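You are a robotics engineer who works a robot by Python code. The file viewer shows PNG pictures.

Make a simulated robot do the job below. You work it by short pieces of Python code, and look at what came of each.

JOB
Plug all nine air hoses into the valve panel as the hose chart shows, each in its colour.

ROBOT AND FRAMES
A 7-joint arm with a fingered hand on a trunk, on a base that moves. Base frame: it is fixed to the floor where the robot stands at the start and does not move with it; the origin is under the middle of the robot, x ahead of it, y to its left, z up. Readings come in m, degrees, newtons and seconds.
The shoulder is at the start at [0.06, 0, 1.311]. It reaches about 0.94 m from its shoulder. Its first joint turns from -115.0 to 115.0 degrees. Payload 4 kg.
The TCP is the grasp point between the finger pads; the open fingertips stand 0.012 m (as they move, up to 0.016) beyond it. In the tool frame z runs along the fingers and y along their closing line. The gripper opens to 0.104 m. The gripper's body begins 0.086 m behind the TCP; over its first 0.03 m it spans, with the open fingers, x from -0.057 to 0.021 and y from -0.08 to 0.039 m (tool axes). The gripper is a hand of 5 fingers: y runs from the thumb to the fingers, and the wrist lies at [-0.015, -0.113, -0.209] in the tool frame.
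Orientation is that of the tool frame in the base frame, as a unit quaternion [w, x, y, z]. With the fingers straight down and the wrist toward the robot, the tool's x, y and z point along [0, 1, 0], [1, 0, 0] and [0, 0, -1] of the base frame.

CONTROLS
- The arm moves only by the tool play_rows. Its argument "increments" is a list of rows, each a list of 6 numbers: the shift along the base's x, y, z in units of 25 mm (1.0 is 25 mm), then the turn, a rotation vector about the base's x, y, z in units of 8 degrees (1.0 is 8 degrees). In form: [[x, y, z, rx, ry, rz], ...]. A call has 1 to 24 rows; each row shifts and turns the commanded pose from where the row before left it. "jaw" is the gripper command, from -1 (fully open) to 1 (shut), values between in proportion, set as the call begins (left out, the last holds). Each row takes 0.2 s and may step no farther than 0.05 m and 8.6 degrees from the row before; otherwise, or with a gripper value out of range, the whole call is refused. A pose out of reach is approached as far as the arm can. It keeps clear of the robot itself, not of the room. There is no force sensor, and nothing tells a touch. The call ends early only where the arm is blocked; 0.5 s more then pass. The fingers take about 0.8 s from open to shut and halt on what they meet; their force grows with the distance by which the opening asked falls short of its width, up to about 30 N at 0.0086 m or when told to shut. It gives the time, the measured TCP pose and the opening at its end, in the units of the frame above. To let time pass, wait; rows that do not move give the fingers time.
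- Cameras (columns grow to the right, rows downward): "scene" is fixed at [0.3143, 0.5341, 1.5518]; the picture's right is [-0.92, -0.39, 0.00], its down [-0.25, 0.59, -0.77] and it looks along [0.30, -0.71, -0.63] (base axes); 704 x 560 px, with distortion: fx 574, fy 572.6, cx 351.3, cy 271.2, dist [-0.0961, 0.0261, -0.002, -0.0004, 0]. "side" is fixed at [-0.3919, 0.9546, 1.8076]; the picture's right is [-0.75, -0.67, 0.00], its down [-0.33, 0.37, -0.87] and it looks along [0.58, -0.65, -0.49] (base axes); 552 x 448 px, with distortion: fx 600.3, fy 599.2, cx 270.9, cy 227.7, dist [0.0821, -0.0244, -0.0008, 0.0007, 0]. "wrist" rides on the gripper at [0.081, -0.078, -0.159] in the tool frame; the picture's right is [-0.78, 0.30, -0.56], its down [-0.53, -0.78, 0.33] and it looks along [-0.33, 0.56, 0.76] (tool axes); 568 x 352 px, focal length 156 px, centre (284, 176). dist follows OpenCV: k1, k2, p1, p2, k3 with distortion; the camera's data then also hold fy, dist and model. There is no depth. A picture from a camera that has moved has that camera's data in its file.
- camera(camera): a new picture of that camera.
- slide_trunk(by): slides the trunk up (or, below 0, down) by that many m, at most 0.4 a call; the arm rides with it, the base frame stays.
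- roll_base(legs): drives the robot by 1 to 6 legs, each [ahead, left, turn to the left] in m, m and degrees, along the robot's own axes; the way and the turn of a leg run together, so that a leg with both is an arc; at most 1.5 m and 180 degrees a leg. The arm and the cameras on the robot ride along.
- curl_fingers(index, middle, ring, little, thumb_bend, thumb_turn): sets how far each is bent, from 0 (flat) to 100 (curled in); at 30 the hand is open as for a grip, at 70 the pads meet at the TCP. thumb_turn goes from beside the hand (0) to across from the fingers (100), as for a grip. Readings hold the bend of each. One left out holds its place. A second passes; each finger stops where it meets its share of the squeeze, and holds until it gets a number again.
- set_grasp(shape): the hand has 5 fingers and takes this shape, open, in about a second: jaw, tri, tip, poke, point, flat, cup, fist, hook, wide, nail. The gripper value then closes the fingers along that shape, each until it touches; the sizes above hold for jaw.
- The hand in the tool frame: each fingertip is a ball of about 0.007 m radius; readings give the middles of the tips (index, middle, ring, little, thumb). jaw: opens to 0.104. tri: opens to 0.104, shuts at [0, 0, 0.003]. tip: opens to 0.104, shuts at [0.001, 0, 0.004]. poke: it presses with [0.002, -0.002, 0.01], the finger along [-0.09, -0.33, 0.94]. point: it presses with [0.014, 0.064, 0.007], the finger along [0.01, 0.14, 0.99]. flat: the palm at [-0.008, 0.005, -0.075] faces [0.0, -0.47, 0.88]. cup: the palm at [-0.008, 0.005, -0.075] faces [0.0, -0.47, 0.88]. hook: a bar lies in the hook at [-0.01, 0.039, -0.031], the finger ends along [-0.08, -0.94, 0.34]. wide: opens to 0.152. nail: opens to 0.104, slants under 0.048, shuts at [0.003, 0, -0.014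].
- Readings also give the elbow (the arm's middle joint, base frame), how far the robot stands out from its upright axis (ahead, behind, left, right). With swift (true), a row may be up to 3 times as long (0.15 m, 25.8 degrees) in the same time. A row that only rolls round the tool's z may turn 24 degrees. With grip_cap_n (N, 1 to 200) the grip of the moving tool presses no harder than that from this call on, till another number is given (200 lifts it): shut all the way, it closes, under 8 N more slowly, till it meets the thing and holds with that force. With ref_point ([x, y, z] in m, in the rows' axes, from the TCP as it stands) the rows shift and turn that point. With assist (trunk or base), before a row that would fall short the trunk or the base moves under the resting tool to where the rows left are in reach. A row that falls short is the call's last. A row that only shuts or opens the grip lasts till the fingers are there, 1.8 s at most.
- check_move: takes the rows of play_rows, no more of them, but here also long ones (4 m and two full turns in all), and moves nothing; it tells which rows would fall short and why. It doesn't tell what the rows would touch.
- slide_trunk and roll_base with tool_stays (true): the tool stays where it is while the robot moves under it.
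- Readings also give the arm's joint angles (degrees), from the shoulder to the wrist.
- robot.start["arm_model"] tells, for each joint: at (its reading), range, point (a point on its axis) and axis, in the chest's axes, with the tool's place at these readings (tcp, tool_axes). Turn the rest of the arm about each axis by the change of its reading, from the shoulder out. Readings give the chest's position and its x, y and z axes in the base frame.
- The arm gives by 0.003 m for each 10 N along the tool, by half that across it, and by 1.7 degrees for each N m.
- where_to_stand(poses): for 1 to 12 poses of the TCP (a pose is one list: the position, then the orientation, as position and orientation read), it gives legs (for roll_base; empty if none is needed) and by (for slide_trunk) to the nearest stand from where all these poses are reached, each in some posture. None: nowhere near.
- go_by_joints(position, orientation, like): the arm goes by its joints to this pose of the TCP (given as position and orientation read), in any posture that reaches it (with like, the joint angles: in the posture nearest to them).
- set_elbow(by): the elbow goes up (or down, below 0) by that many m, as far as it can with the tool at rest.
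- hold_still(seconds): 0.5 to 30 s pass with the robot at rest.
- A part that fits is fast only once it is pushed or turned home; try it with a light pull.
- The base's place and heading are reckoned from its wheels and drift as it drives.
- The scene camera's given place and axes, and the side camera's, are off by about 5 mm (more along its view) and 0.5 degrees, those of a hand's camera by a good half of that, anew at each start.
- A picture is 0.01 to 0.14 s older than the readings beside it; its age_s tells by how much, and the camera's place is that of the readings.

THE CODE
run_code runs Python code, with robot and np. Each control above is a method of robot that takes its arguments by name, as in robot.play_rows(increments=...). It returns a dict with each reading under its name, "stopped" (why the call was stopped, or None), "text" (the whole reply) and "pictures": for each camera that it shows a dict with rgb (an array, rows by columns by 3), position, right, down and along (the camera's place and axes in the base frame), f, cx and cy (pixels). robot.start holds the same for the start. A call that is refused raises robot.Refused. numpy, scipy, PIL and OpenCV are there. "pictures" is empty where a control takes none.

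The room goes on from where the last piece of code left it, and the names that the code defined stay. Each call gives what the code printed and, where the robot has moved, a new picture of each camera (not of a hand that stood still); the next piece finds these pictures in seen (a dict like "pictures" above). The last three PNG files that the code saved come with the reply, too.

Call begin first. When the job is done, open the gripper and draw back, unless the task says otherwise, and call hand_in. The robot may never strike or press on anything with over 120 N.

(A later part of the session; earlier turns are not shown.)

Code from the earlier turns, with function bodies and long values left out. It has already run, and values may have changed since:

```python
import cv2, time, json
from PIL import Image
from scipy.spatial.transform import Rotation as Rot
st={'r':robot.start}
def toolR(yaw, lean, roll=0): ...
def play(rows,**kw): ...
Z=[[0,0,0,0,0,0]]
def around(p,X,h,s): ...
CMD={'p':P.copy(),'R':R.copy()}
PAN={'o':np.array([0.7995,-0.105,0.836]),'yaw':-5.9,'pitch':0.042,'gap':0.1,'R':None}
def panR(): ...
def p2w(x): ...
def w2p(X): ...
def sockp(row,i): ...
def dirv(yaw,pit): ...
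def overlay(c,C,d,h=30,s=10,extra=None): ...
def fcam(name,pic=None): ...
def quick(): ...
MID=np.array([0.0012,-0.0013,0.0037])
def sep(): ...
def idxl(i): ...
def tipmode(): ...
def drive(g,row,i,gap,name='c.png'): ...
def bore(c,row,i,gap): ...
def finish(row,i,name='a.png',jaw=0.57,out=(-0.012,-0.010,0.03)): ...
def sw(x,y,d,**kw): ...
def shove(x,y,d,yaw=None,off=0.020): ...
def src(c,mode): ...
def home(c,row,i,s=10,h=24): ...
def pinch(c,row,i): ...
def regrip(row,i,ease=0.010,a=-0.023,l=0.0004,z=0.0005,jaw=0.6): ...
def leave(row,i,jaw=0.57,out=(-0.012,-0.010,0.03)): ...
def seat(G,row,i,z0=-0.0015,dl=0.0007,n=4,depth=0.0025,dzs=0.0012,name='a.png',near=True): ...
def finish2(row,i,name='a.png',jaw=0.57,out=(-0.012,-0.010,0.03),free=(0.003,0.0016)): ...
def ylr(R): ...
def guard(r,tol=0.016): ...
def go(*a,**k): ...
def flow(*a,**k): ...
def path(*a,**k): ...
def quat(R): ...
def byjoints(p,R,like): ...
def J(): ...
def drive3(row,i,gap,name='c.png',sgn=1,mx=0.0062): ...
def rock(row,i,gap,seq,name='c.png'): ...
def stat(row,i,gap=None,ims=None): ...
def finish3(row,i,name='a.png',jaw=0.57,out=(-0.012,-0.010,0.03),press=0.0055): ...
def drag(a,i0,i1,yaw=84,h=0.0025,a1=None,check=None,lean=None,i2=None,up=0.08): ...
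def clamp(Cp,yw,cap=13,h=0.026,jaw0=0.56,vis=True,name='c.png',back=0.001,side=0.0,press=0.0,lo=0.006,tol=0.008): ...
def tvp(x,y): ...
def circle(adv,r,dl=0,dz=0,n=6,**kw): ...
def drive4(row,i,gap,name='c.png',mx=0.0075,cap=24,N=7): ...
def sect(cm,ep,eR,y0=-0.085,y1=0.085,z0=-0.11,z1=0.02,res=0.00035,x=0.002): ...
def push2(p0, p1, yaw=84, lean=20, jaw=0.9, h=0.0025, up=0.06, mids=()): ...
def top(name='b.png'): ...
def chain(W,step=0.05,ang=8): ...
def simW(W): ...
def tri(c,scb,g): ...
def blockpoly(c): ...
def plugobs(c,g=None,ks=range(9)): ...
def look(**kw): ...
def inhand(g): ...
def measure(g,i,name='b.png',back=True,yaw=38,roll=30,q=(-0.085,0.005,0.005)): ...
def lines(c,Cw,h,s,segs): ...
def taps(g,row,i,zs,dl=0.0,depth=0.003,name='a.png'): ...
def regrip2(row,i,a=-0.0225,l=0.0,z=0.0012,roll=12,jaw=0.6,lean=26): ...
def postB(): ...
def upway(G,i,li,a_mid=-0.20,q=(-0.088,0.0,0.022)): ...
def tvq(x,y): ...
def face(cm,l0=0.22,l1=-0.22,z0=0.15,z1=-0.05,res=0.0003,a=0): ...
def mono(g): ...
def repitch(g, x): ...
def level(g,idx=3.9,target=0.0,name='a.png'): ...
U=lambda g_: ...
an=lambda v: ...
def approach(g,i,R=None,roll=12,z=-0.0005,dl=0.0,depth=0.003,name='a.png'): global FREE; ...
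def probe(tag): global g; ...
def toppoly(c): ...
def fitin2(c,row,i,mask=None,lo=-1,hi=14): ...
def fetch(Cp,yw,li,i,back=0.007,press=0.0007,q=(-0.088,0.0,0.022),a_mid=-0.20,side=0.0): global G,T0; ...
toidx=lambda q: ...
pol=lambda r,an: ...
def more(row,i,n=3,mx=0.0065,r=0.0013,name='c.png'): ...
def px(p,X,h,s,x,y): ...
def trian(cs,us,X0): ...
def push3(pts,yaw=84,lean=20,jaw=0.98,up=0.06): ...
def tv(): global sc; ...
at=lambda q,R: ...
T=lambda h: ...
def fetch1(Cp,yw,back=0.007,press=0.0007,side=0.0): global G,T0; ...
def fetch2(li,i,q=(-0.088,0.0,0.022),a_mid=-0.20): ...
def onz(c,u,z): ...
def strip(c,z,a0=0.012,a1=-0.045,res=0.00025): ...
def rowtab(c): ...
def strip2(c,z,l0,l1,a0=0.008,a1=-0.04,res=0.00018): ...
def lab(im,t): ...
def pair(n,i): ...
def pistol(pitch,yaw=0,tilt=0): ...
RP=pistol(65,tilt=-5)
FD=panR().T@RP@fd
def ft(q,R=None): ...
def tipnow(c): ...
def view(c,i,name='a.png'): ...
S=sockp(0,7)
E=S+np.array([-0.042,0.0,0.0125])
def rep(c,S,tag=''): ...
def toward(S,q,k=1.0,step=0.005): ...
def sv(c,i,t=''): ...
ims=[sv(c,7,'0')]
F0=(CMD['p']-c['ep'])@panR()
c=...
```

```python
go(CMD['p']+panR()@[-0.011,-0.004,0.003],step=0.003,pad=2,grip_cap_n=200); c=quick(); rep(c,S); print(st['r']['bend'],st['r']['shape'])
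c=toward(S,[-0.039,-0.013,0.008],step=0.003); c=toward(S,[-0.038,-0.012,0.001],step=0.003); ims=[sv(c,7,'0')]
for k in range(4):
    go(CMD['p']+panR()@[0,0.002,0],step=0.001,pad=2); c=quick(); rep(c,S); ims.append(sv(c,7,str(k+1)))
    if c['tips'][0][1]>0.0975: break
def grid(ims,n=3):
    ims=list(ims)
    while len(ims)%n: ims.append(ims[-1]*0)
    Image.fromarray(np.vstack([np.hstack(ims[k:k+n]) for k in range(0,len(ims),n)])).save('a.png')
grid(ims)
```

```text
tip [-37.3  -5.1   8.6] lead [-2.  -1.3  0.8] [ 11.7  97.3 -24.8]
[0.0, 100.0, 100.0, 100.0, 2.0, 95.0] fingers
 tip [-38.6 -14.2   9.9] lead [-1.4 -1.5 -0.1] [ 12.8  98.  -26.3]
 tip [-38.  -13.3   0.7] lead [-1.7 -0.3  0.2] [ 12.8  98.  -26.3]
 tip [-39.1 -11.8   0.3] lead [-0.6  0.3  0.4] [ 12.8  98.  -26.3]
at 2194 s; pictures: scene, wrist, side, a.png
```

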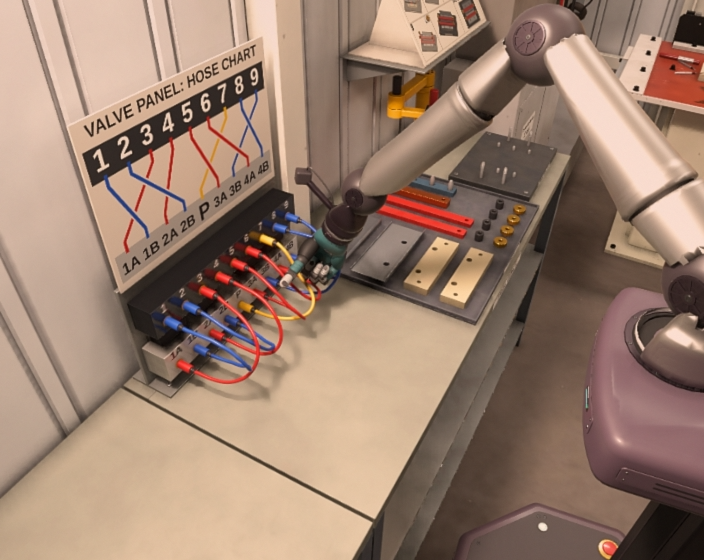

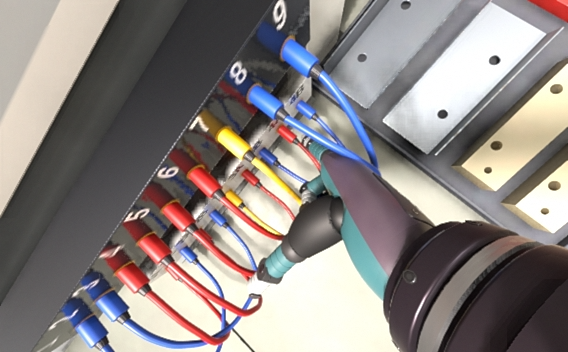

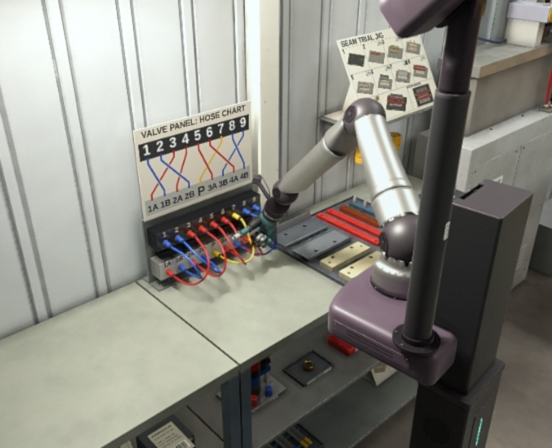

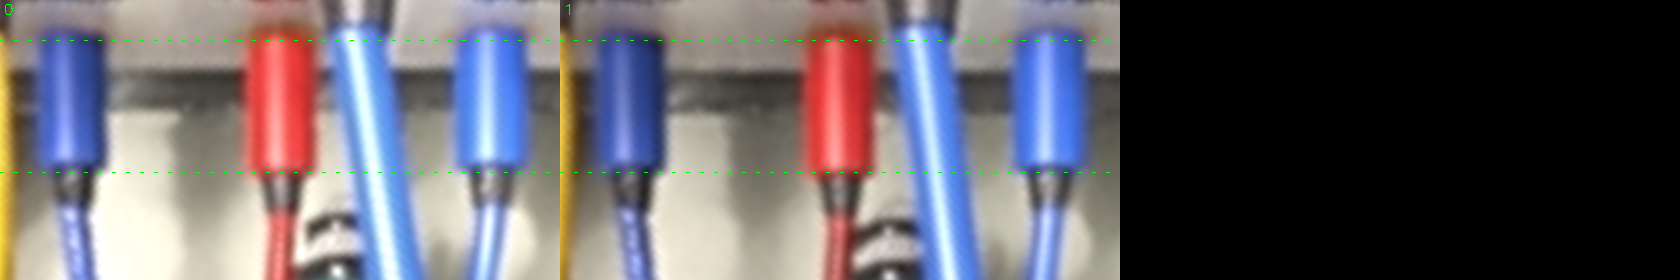

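```python
go(CMD['p']+panR()@[0.003,0.001,0],step=0.001,pad=2); c=quick(); rep(c,S); ims=[sv(c,7,'0')]
for k in range(3):
    go(CMD['p']+panR()@[0,0.002,0],step=0.001,pad=2); c=quick(); rep(c,S); ims.append(sv(c,7,str(k+1))); print(st['r']['bend'])
    if ((CMD['p']-c['ep'])@panR())[1]>0.002: break
grid(ims,2)
```

```text
tip [-36.7 -12.4   0.1] lead [-0.3  1.7  0.6] [ 12.8  98.  -26.3]
 tip [-36.  -10.5  -0.1] lead [-1.1  0.3  0.1] [ 12.2  99.5 -27.1]
[0.0, 100.0, 100.0, 100.0, 2.0, 95.0]
 tip [-36.9  -7.5   0.8] lead [-1.2  0.   0.1] [ 11.7  98.1 -27.3]
[0.0, 100.0, 100.0, 100.0, 2.0, 95.0]
 tip [-38.3  -6.9   2.1] lead [-0.3  1.2 -1.2] [ 11.7  98.1 -27.3]
[0.0, 100.0, 100.0, 100.0, 2.0, 95.0]
at 2200 s; pictures: scene, wrist, side, a.png
```

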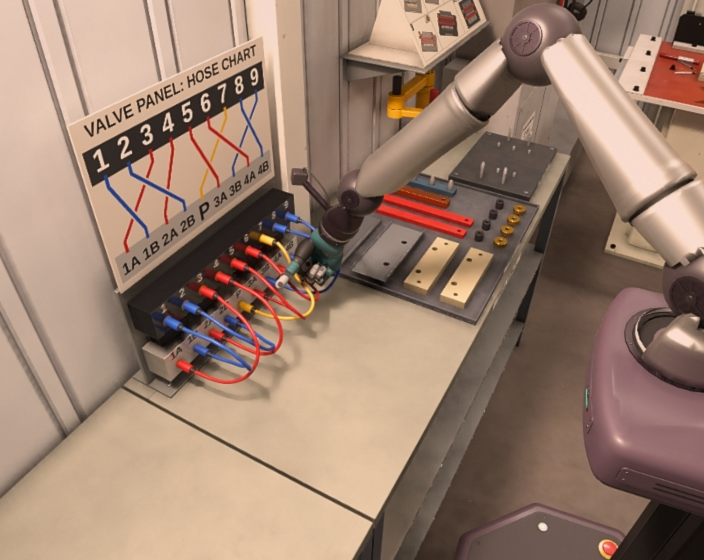

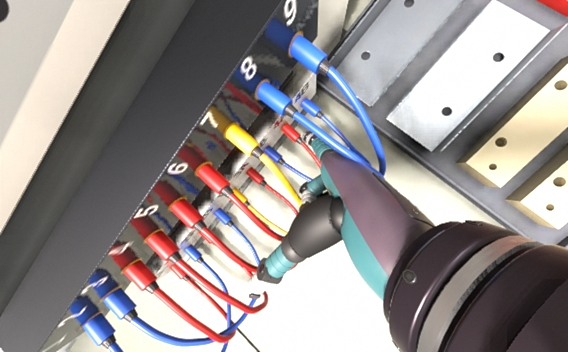

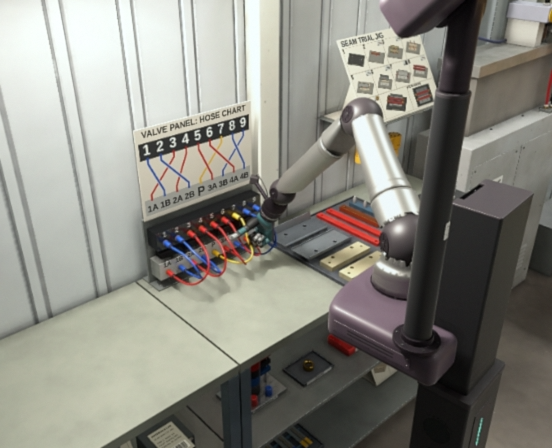

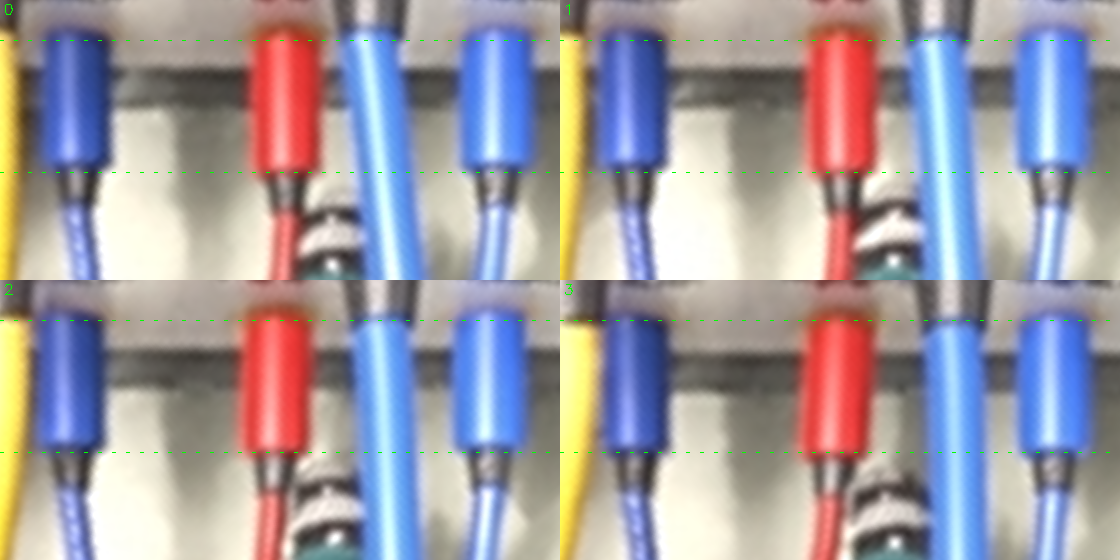

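```python
go(CMD['p']+panR()@[0.002,-0.0015,0],step=0.001,pad=1); c=quick(); rep(c,S); ims=[sv(c,7,'0')]; F0=np.array([-0.001,0,0])
for k in range(5):
    go(CMD['p']+panR()@[0.0015,0,0],step=0.0015,pad=1); c=quick(); rep(c,S); ims.append(sv(c,7,str(k+1)))
    if ((CMD['p']-c['ep'])@panR()-F0)[0]>0.0045: break
grid(ims,3)
```

```text
tip [-32.7 -10.6   3.4] lead [-1.1  0.4 -0.4] [ 14.7  99.9 -30.2]
 tip [-32.5  -8.8   1.3] lead [-1.5 -0.4 -0.4] [ 12.2  99.9 -28.5]
 tip [-32.1  -6.    1. ] lead [-1.5  2.9 -0.2] [ 11.4  95.4 -24. ]
 tip [-33.8  -6.5   1.7] lead [ 1.   1.6 -0.5] [ 11.3  96.2 -25.6]
 tip [-31.5  -7.7   0.9] lead [ 0.9  2.2 -0.7] [ 12.1  97.4 -25.1]
 tip [-28.3  -9.3   1. ] lead [ 0.3  1.9 -0.6] [ 12.2  99.  -26.8]
at 2208 s; pictures: scene, wrist, side, a.png
```

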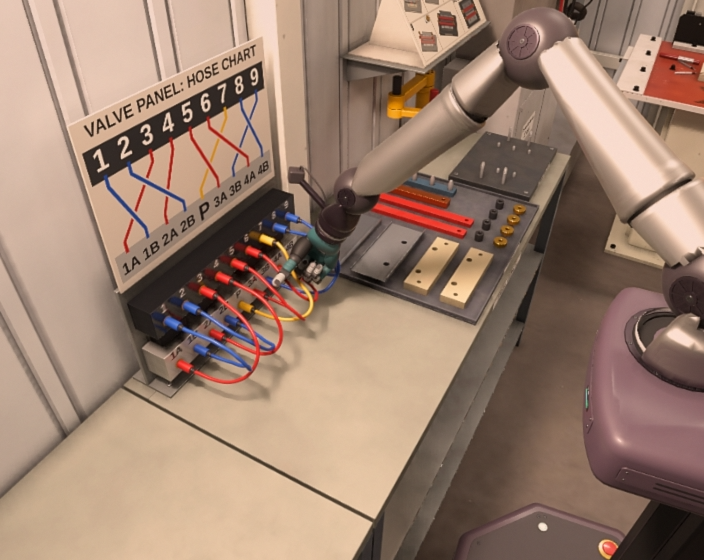

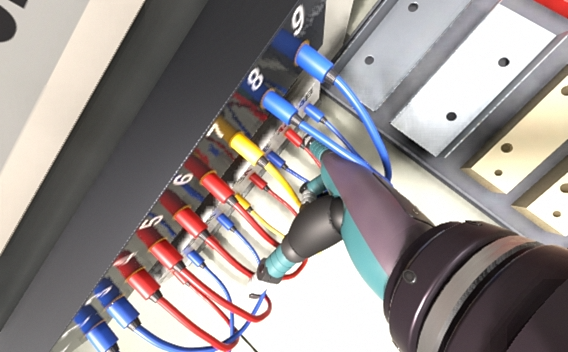

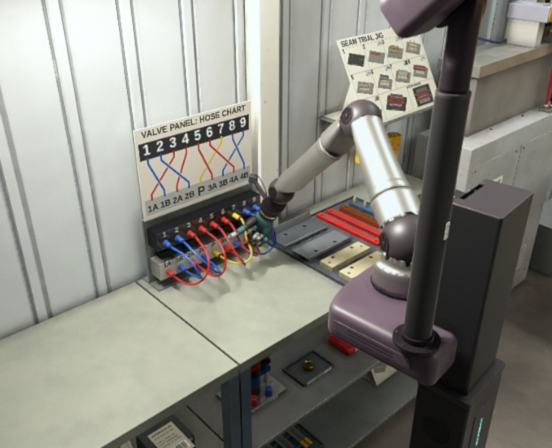

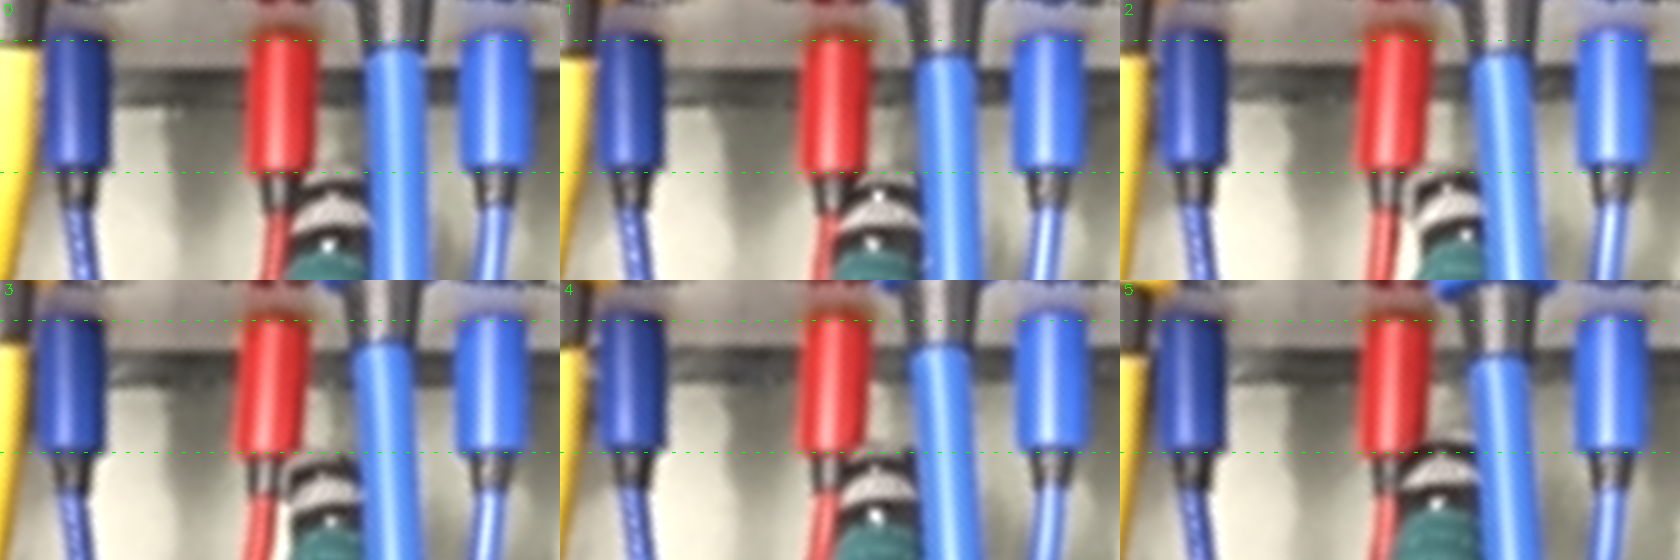

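```python
go(CMD['p']+panR()@[-0.008,-0.003,0.002],step=0.003); go(CMD['p']+panR()@[-0.004,0.002,0.014],step=0.004)
go(ft(E-FD*0.04+[0,0.003,0]),RP,step=0.006); go(ft(E-FD*0.11+[0,0.008,0]),RP,step=0.008); go(ft(E-FD*0.18+[0,0.008,0]),RP,step=0.02,pad=1)
tipmode(); play(Z*3,jaw=0.9,grip_cap_n=5); print(J(),st['r']['fingertips'])
```

```text
[ 46.  34.  37. 103. -13.  25.  84.] [[0.0017, 0.0106, 0.0033], [-0.0087, -0.0036, -0.0461], [-0.0248, -0.0073, -0.0564], [-0.0368, -0.0083, -0.0616], [-0.0003, -0.0098, 0.0026]]
at 2221 s; pictures: scene, wrist, side
```

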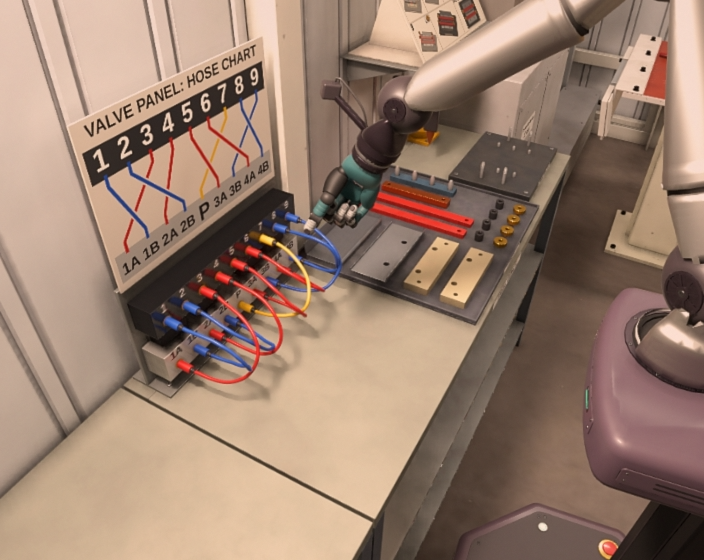

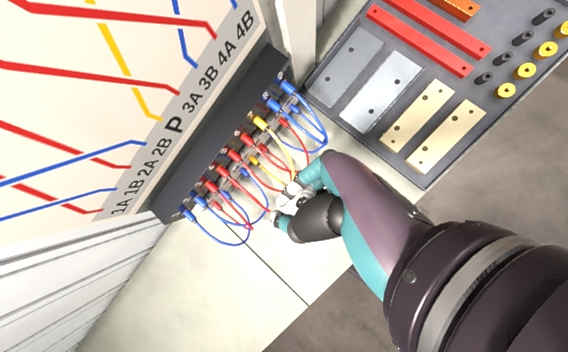

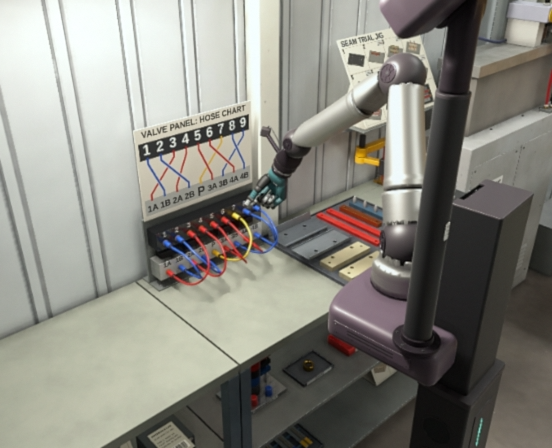

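```python
def chk(poses):
    rows=[]; p,R=CMD['p'],CMD['R']
    for q,Rq in poses:
        n=2
        for k in range(n): rows.append(list((q-p)/0.025/n)+list(Rot.from_matrix(Rq@R.T).as_rotvec(degrees=True)/8/n))
        p,R=q,Rq
    return robot.check_move(increments=[[float(v) for v in r] for r in rows])['text']
for i in (7,4):
  for ln,ro in ((45,8),(38,8)):
    R=toolR(PAN['yaw'],ln,ro); zt=panR().T@R[:,2]; Sx=sockp(0,i)+[-0.019,0,0]
    print(i,ln,chk([(p2w(Sx-zt*0.19+[0,0.02,0.03])-R@MID,R),(p2w(Sx-zt*0.09+[0,0.02,0])-R@MID,R),(p2w(Sx+[0.005,0,0])-R@MID,R)])[:400].replace('\n',' | '))
```

```text
7 45 every row is in reach | fingertips at the last pose, as now bent (base frame): [[0.781, -0.241, 0.834], [0.739, -0.227, 0.865], [0.722, -0.222, 0.86], [0.709, -0.219, 0.856], [0.781, -0.222, 0.837]]
7 38 every row is in reach | fingertips at the last pose, as now bent (base frame): [[0.781, -0.241, 0.834], [0.743, -0.228, 0.87], [0.725, -0.223, 0.868], [0.712, -0.22, 0.865], [0.781, -0.222, 0.837]]
4 45 every row is in reach | fingertips at the last pose, as now bent (base frame): [[0.794, -0.116, 0.834], [0.752, -0.102, 0.865], [0.735, -0.096, 0.86], [0.722, -0.093, 0.856], [0.795, -0.096, 0.837]]
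4 38 every row is in reach | fingertips at the last pose, as now bent (base frame): [[0.794, -0.116, 0.834], [0.756, -0.103, 0.87], [0.738, -0.098, 0.868], [0.725, -0.095, 0.865], [0.795, -0.096, 0.837]]
at 2221 s; pictures: scene, wrist, side
```

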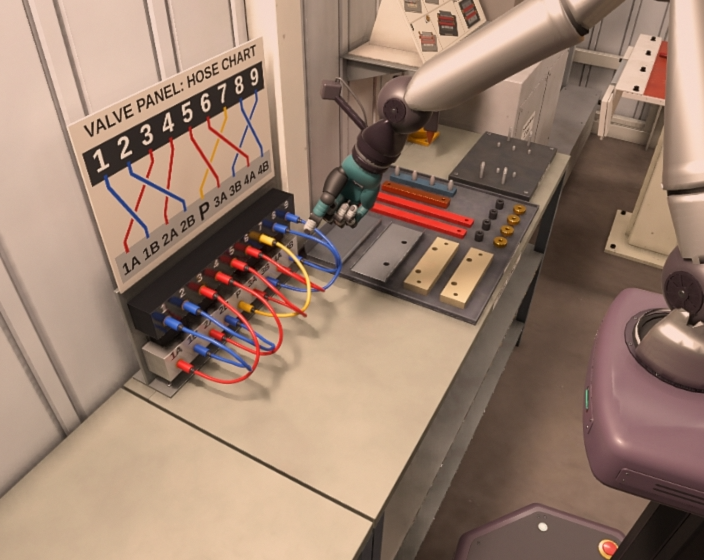

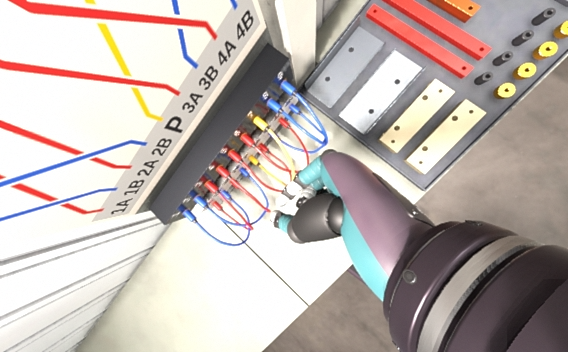

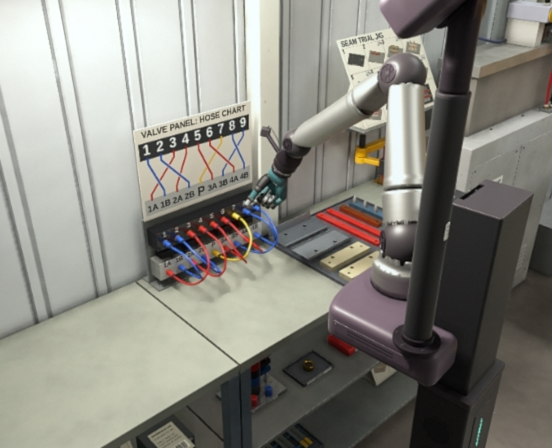

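```python
RQ=toolR(PAN['yaw'],43,8); S=sockp(0,7)
def mt(q,R=None): R=RQ if R is None else R; return p2w(S+np.array(q))-R@MID
def rep2(c,tag=''): print(tag,'mid',np.round((w2p(c['ep']+c['eR']@MID)-S)*1000,1),'lead',np.round((CMD['p']-c['ep'])@panR()*1000,1),'sep',round(sep(),4))
def view2(c,i):
    X=p2w(sockp(0,i)+[-0.03,0,0.004]); sc=fcam('scene'); sd=fcam('side')
    Image.fromarray(np.hstack([around(c,X,54,5),around(sc,X+[0,0,0.04],90,3),around(sd,X+[0,0,0.04],54,5)])).save('a.png')
go(mt([-0.15,0.028,0.165]),RQ,jaw=0.95,step=0.02); print(J()); go(mt([-0.12,0.028,0.12]),RQ,step=0.012); go(mt([-0.095,0.025,0.085]),RQ,step=0.008,pad=1); c=quick(); rep2(c); print(J(),st['r']['elbow']); view2(c,7)
```

```text
[-37.  50. -54. 114. -20.  -1. 140.]
 mid [-94.   25.5  85.3] lead [-1.  -0.5 -0.3] sep 0.0161
[-30.  66. -49. 101. -13.  -2. 142.] [0.3981, 0.1181, 1.3145]
at 2227 s; pictures: scene, wrist, side, a.png
```

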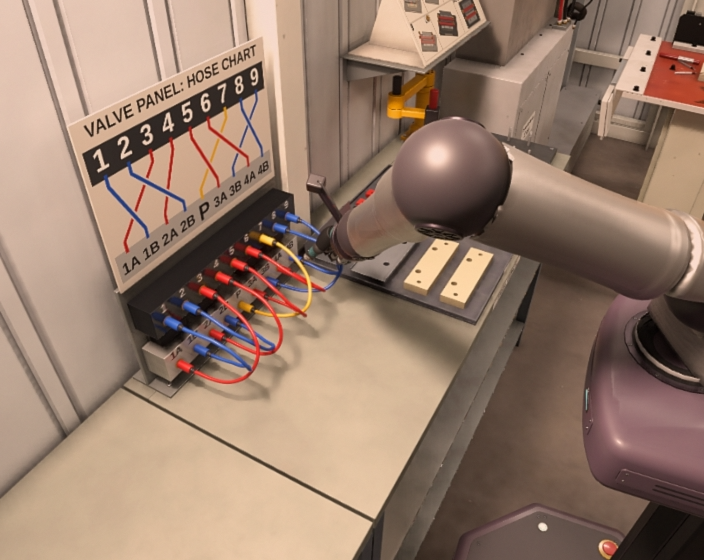

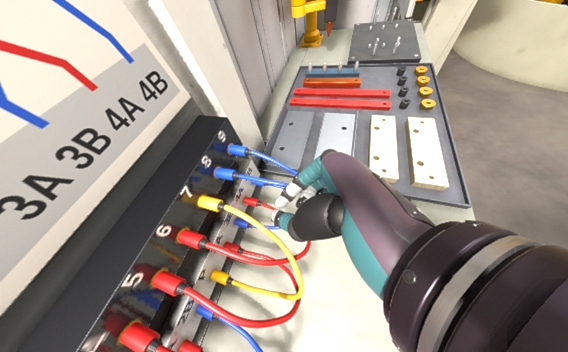

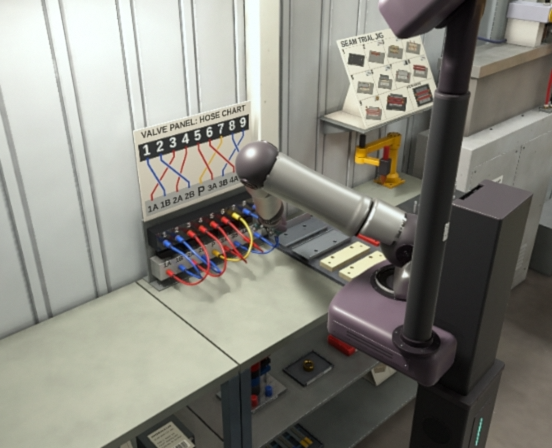

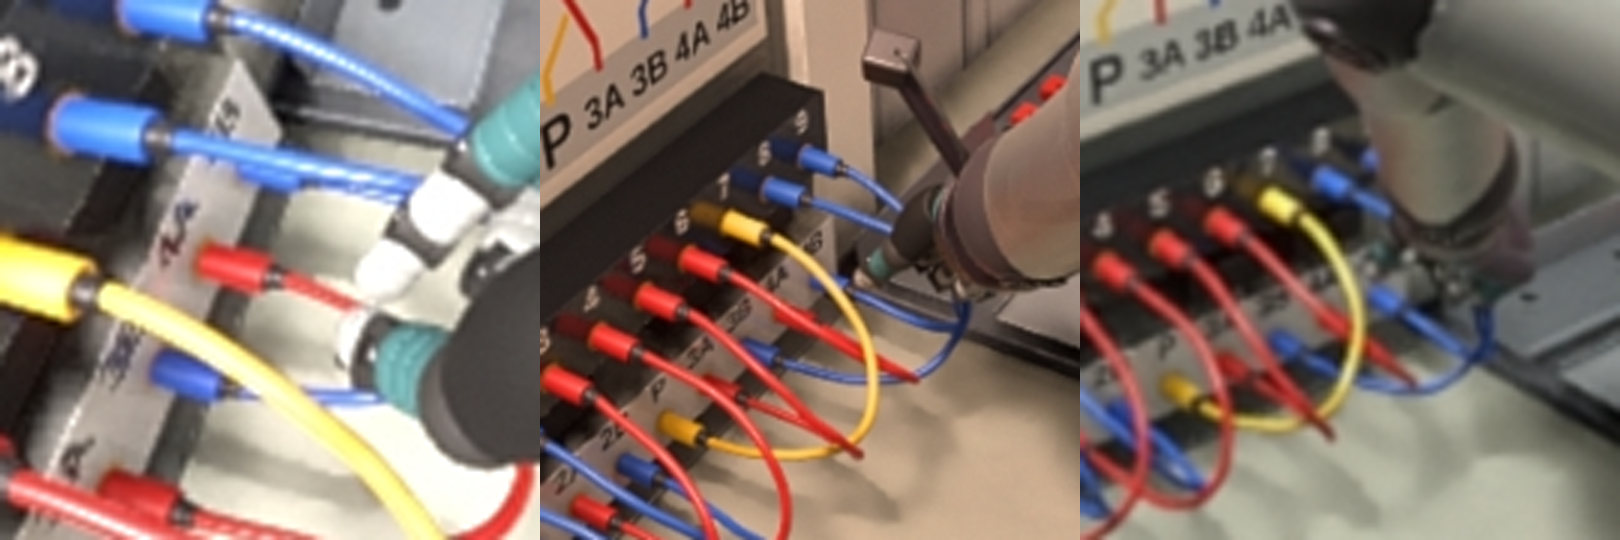

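```python
go(mt([-0.065,0.016,0.052]),RQ,step=0.006,pad=1); c=quick(); rep2(c); a1=c
go(mt([-0.042,0.005,0.028]),RQ,step=0.005,pad=1); c=quick(); rep2(c); print(J()); view2(c,7)
```

```text
mid [-63.9  16.4  53.6] lead [-1.2 -0.4 -1.6] sep 0.0173
 mid [-40.2   4.4  29. ] lead [-1.8  0.6 -1. ] sep 0.0173
[-21.  76. -45.  86. -11.   0. 142.]
at 2231 s; pictures: scene, wrist, side, a.png
```

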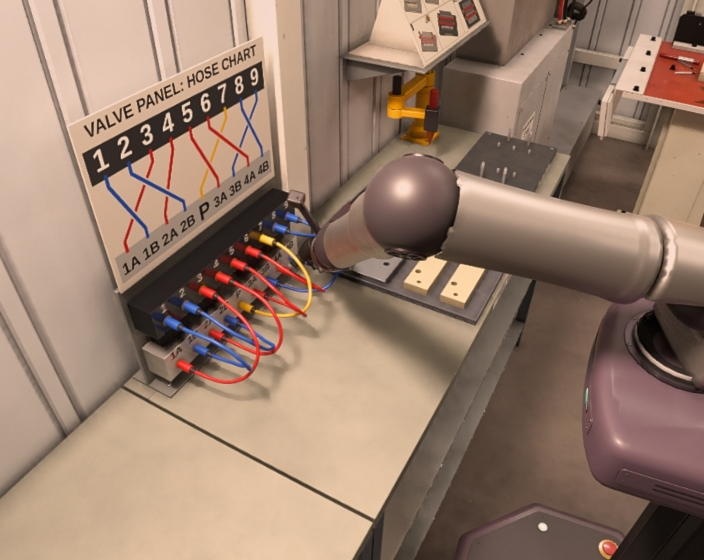

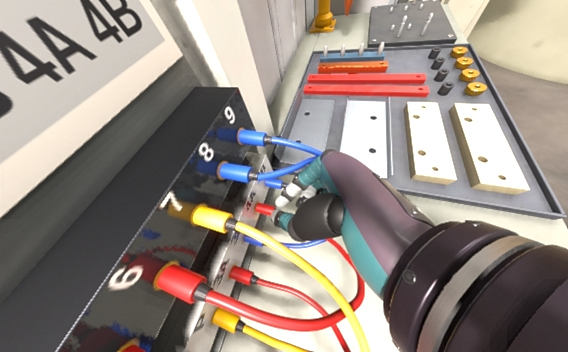

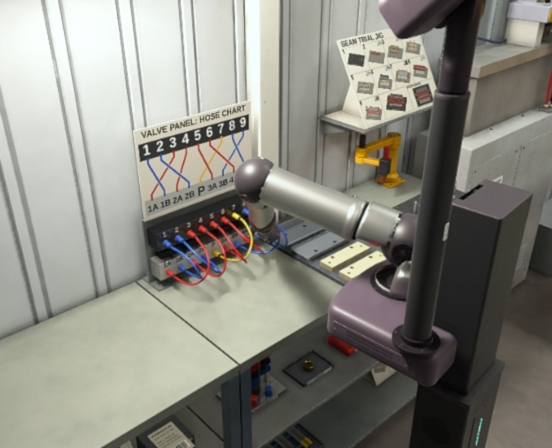

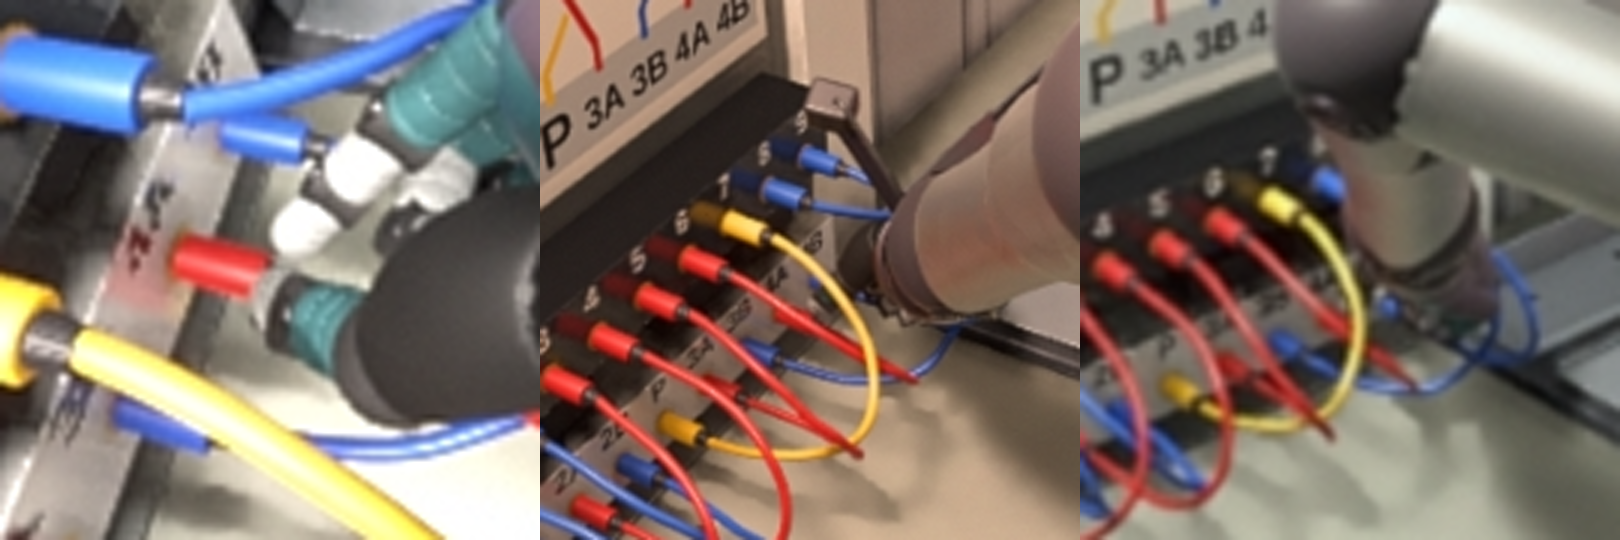

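```python
def toward2(q,k=1.0,step=0.004):
    c=quick(); go(CMD['p']+panR()@((S+np.array(q)-w2p(c['ep']+c['eR']@MID))*k),step=step,pad=1); c=quick(); rep2(c); return c
play(Z*2,jaw=0.66); c=toward2([-0.028,0.0,0.013]); ims=[sv(c,7,'0')]; c=toward2([-0.021,0.0,0.0],step=0.003); ims.append(sv(c,7,'1')); c=toward2([-0.0205,0.0,0.0],k=0.6); ims.append(sv(c,7,'2'))
ims.append(cv2.resize(overlay(c,p2w(S+[-0.0135,0,0]),dirv(PAN['yaw'],0),h=28,s=10)[140:420],(560,280))); grid(ims,2); print(c['tips'][0],c['tips'][4])
```

```text
mid [-28.8  -0.7  12.6] lead [-1.2  1.3 -0.6] sep 0.0338
 mid [-21.5   1.   -0.6] lead [-0.7  0.3  0. ] sep 0.0338
 mid [-21.5   0.8   0. ] lead [-0.1 -0.1 -0.3] sep 0.0338
[0.0001 0.0168 0.0031] [ 0.0006 -0.017   0.0024]
at 2237 s; pictures: scene, wrist, side, a.png
```

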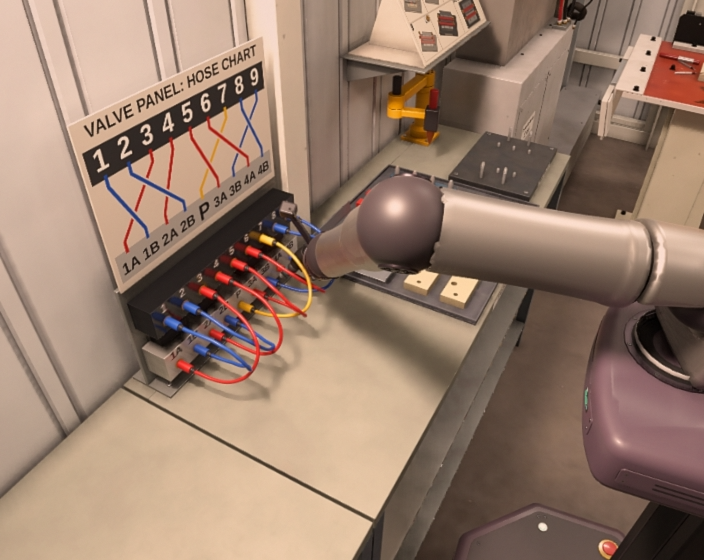

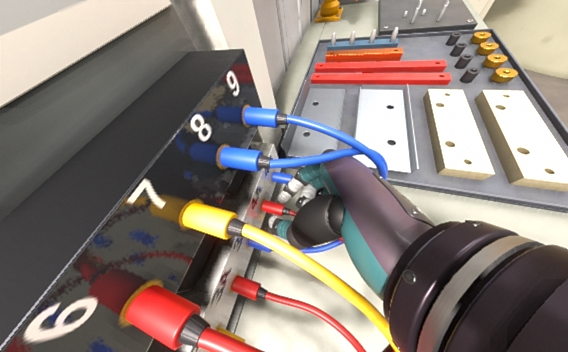

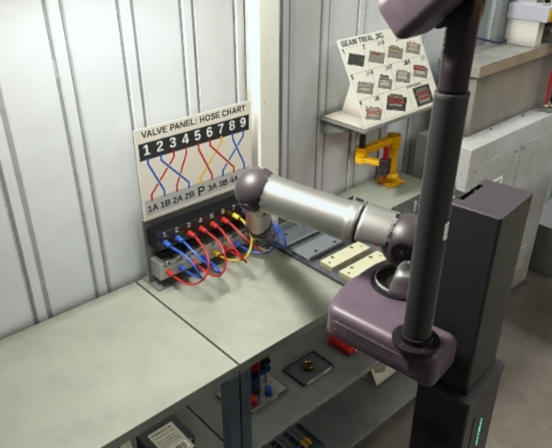

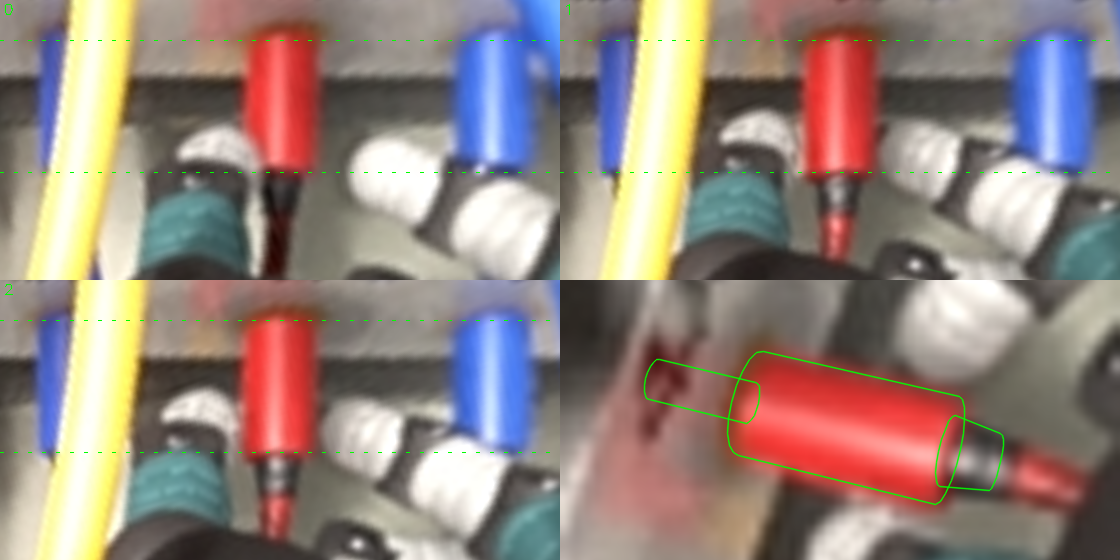

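```python
def sv2(c,i,t=''): return lab(strip2(c,0.0,idxl(i)+0.054,idxl(i)-0.054,a0=0.008,a1=-0.042,res=0.0002),t)
ims=[sv2(c,7,'open')]; F0=(CMD['p']-c['ep'])@panR()
play(Z*3,jaw=1,grip_cap_n=24); c=quick(); rep2(c,'closed'); ims.append(sv2(c,7,'closed'))
for k in range(3):
    circle(0.002,0.0008,jaw=1,grip_cap_n=24); c=quick(); rep2(c,str(k)); ims.append(sv2(c,7,'push%d'%k))
    if ((CMD['p']-c['ep'])@panR()-F0)[0]>0.004 or sep()<0.018: break
grid(ims,3)
```

```text
closed mid [-21.3  -0.    0.7] lead [-0.3  0.8 -0.9] sep 0.0222
0 mid [-20.6  -0.6   0.8] lead [ 1.   1.3 -1. ] sep 0.022
1 mid [-18.7   0.    0. ] lead [ 1.1  0.7 -0.2] sep 0.0216
2 mid [-18.5  -1.3   1.1] lead [ 3.   1.9 -1.3] sep 0.0217
at 2244 s; pictures: scene, wrist, side, a.png
```

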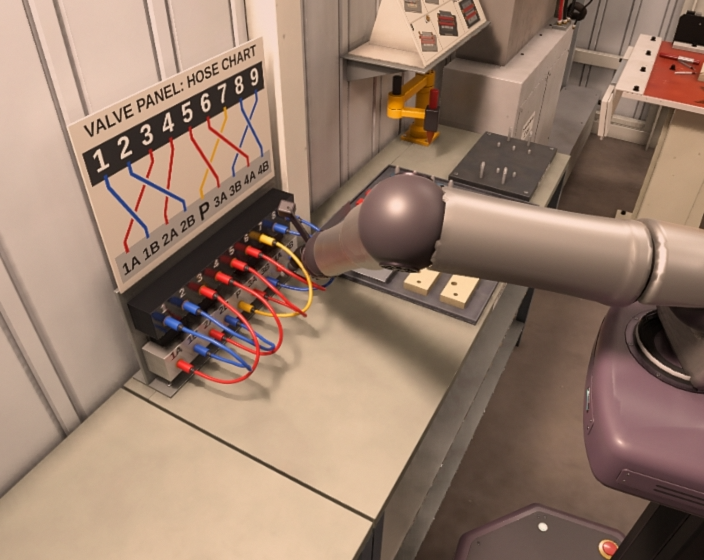

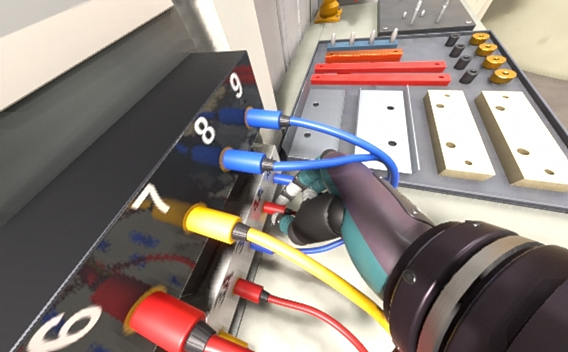

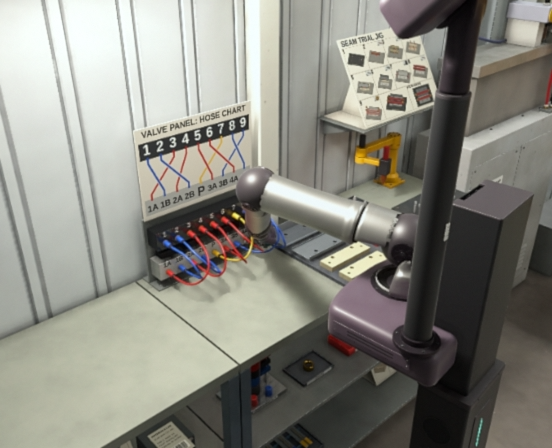

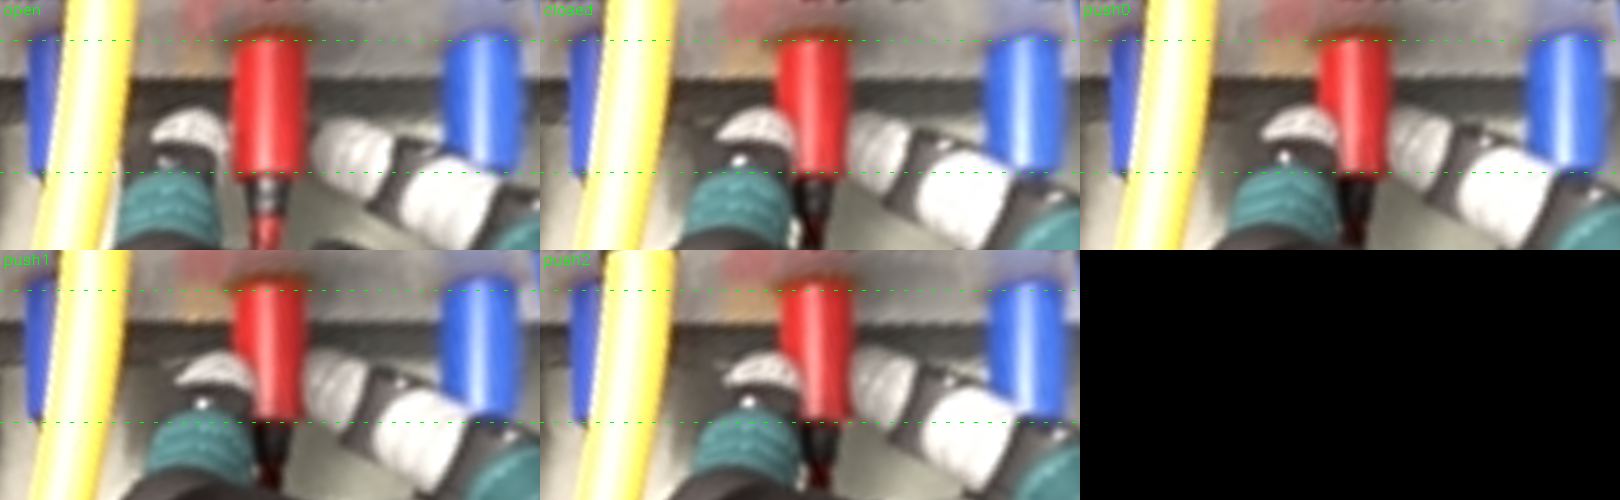

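```python
go(CMD['p']+panR()@[0.0015,-0.001,0.0005],step=0.001,pad=2); c=quick(); rep2(c,'press'); ims=[sv2(c,7,'press')]
ld=(CMD['p']-c['ep'])@panR()-F0; go(CMD['p']+panR()@[-(ld[0]-0.0015),0,0],step=0.002); play(Z*3,jaw=0.66); c=quick(); rep2(c,'open'); ims.append(sv2(c,7,'open'))
c=toward2([-0.028,0.0,0.014]); ims.append(sv2(c,7,'up')); play(Z*2,jaw=0.9); c=toward2([-0.042,0.005,0.028]); ims.append(sv2(c,7,'out')); grid(ims,2); CL=[c]
```

```text
press mid [-17.9  -1.3   1.6] lead [ 3.8  1.  -1.4] sep 0.0217
open mid [-14.8   0.4   0.6] lead [-1.7 -0.6 -0.3] sep 0.0336
 mid [-26.7   0.9  14.1] lead [-3.  -1.5 -0.4] sep 0.0336
 mid [-31.7   8.5  25.2] lead [-12.9  -4.9   2.3] sep 0.0188
at 2251 s; pictures: scene, wrist, side, a.png
```

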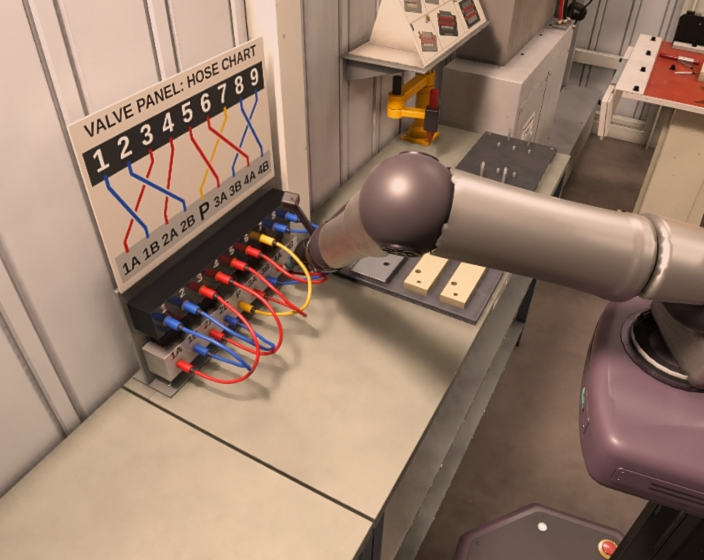

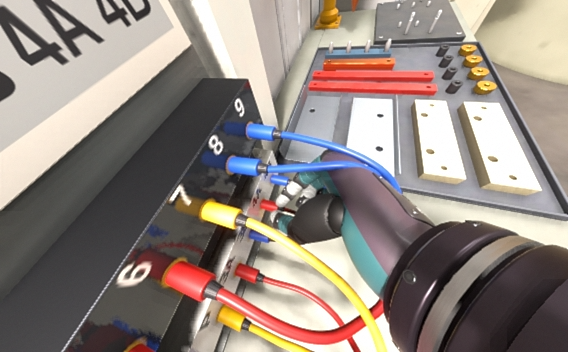

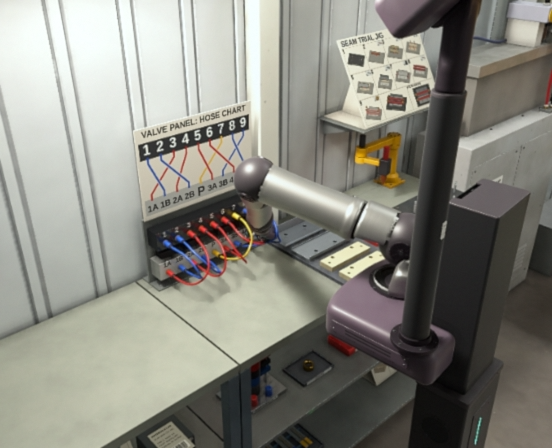

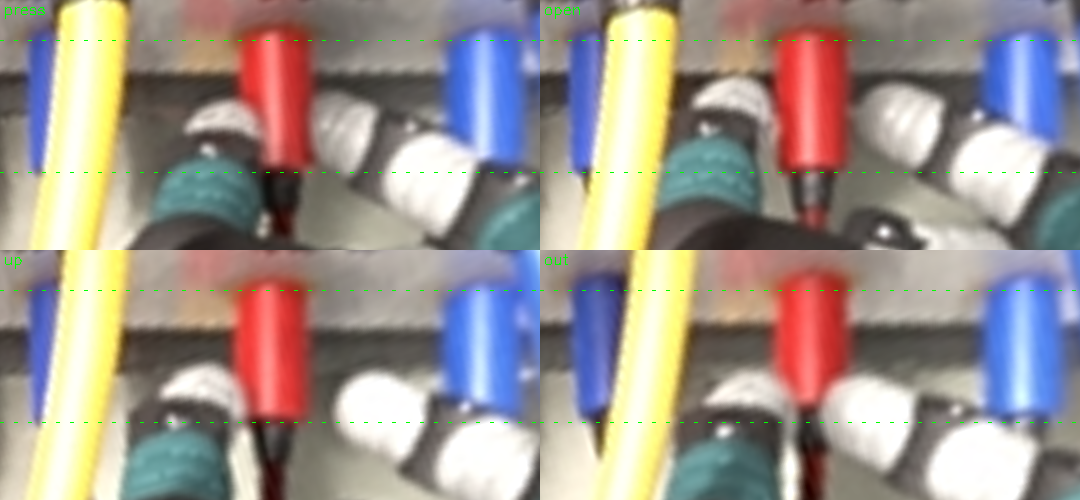

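```python
go(CMD['p']+panR()@[0.019,0.002,-0.008],step=0.012,pad=2); c=quick(); rep2(c,'eased'); sc=fcam('scene'); sd=fcam('side')
X=p2w(S+[-0.08,0,0.04])
Image.fromarray(np.hstack([around(sc,X,60,7),around(sd,X,42,10)])).save('a.png')
Image.fromarray(cv2.resize(np.asarray(c['rgb'])[80:352,140:440],None,fx=4,fy=4,interpolation=cv2.INTER_CUBIC)).save('b.png')
```

```text
eased mid [-23.4   5.6  19.5] lead [-2.2 -0.   0. ] sep 0.0188
at 2253 s; pictures: scene, wrist, side, a.png, b.png
```

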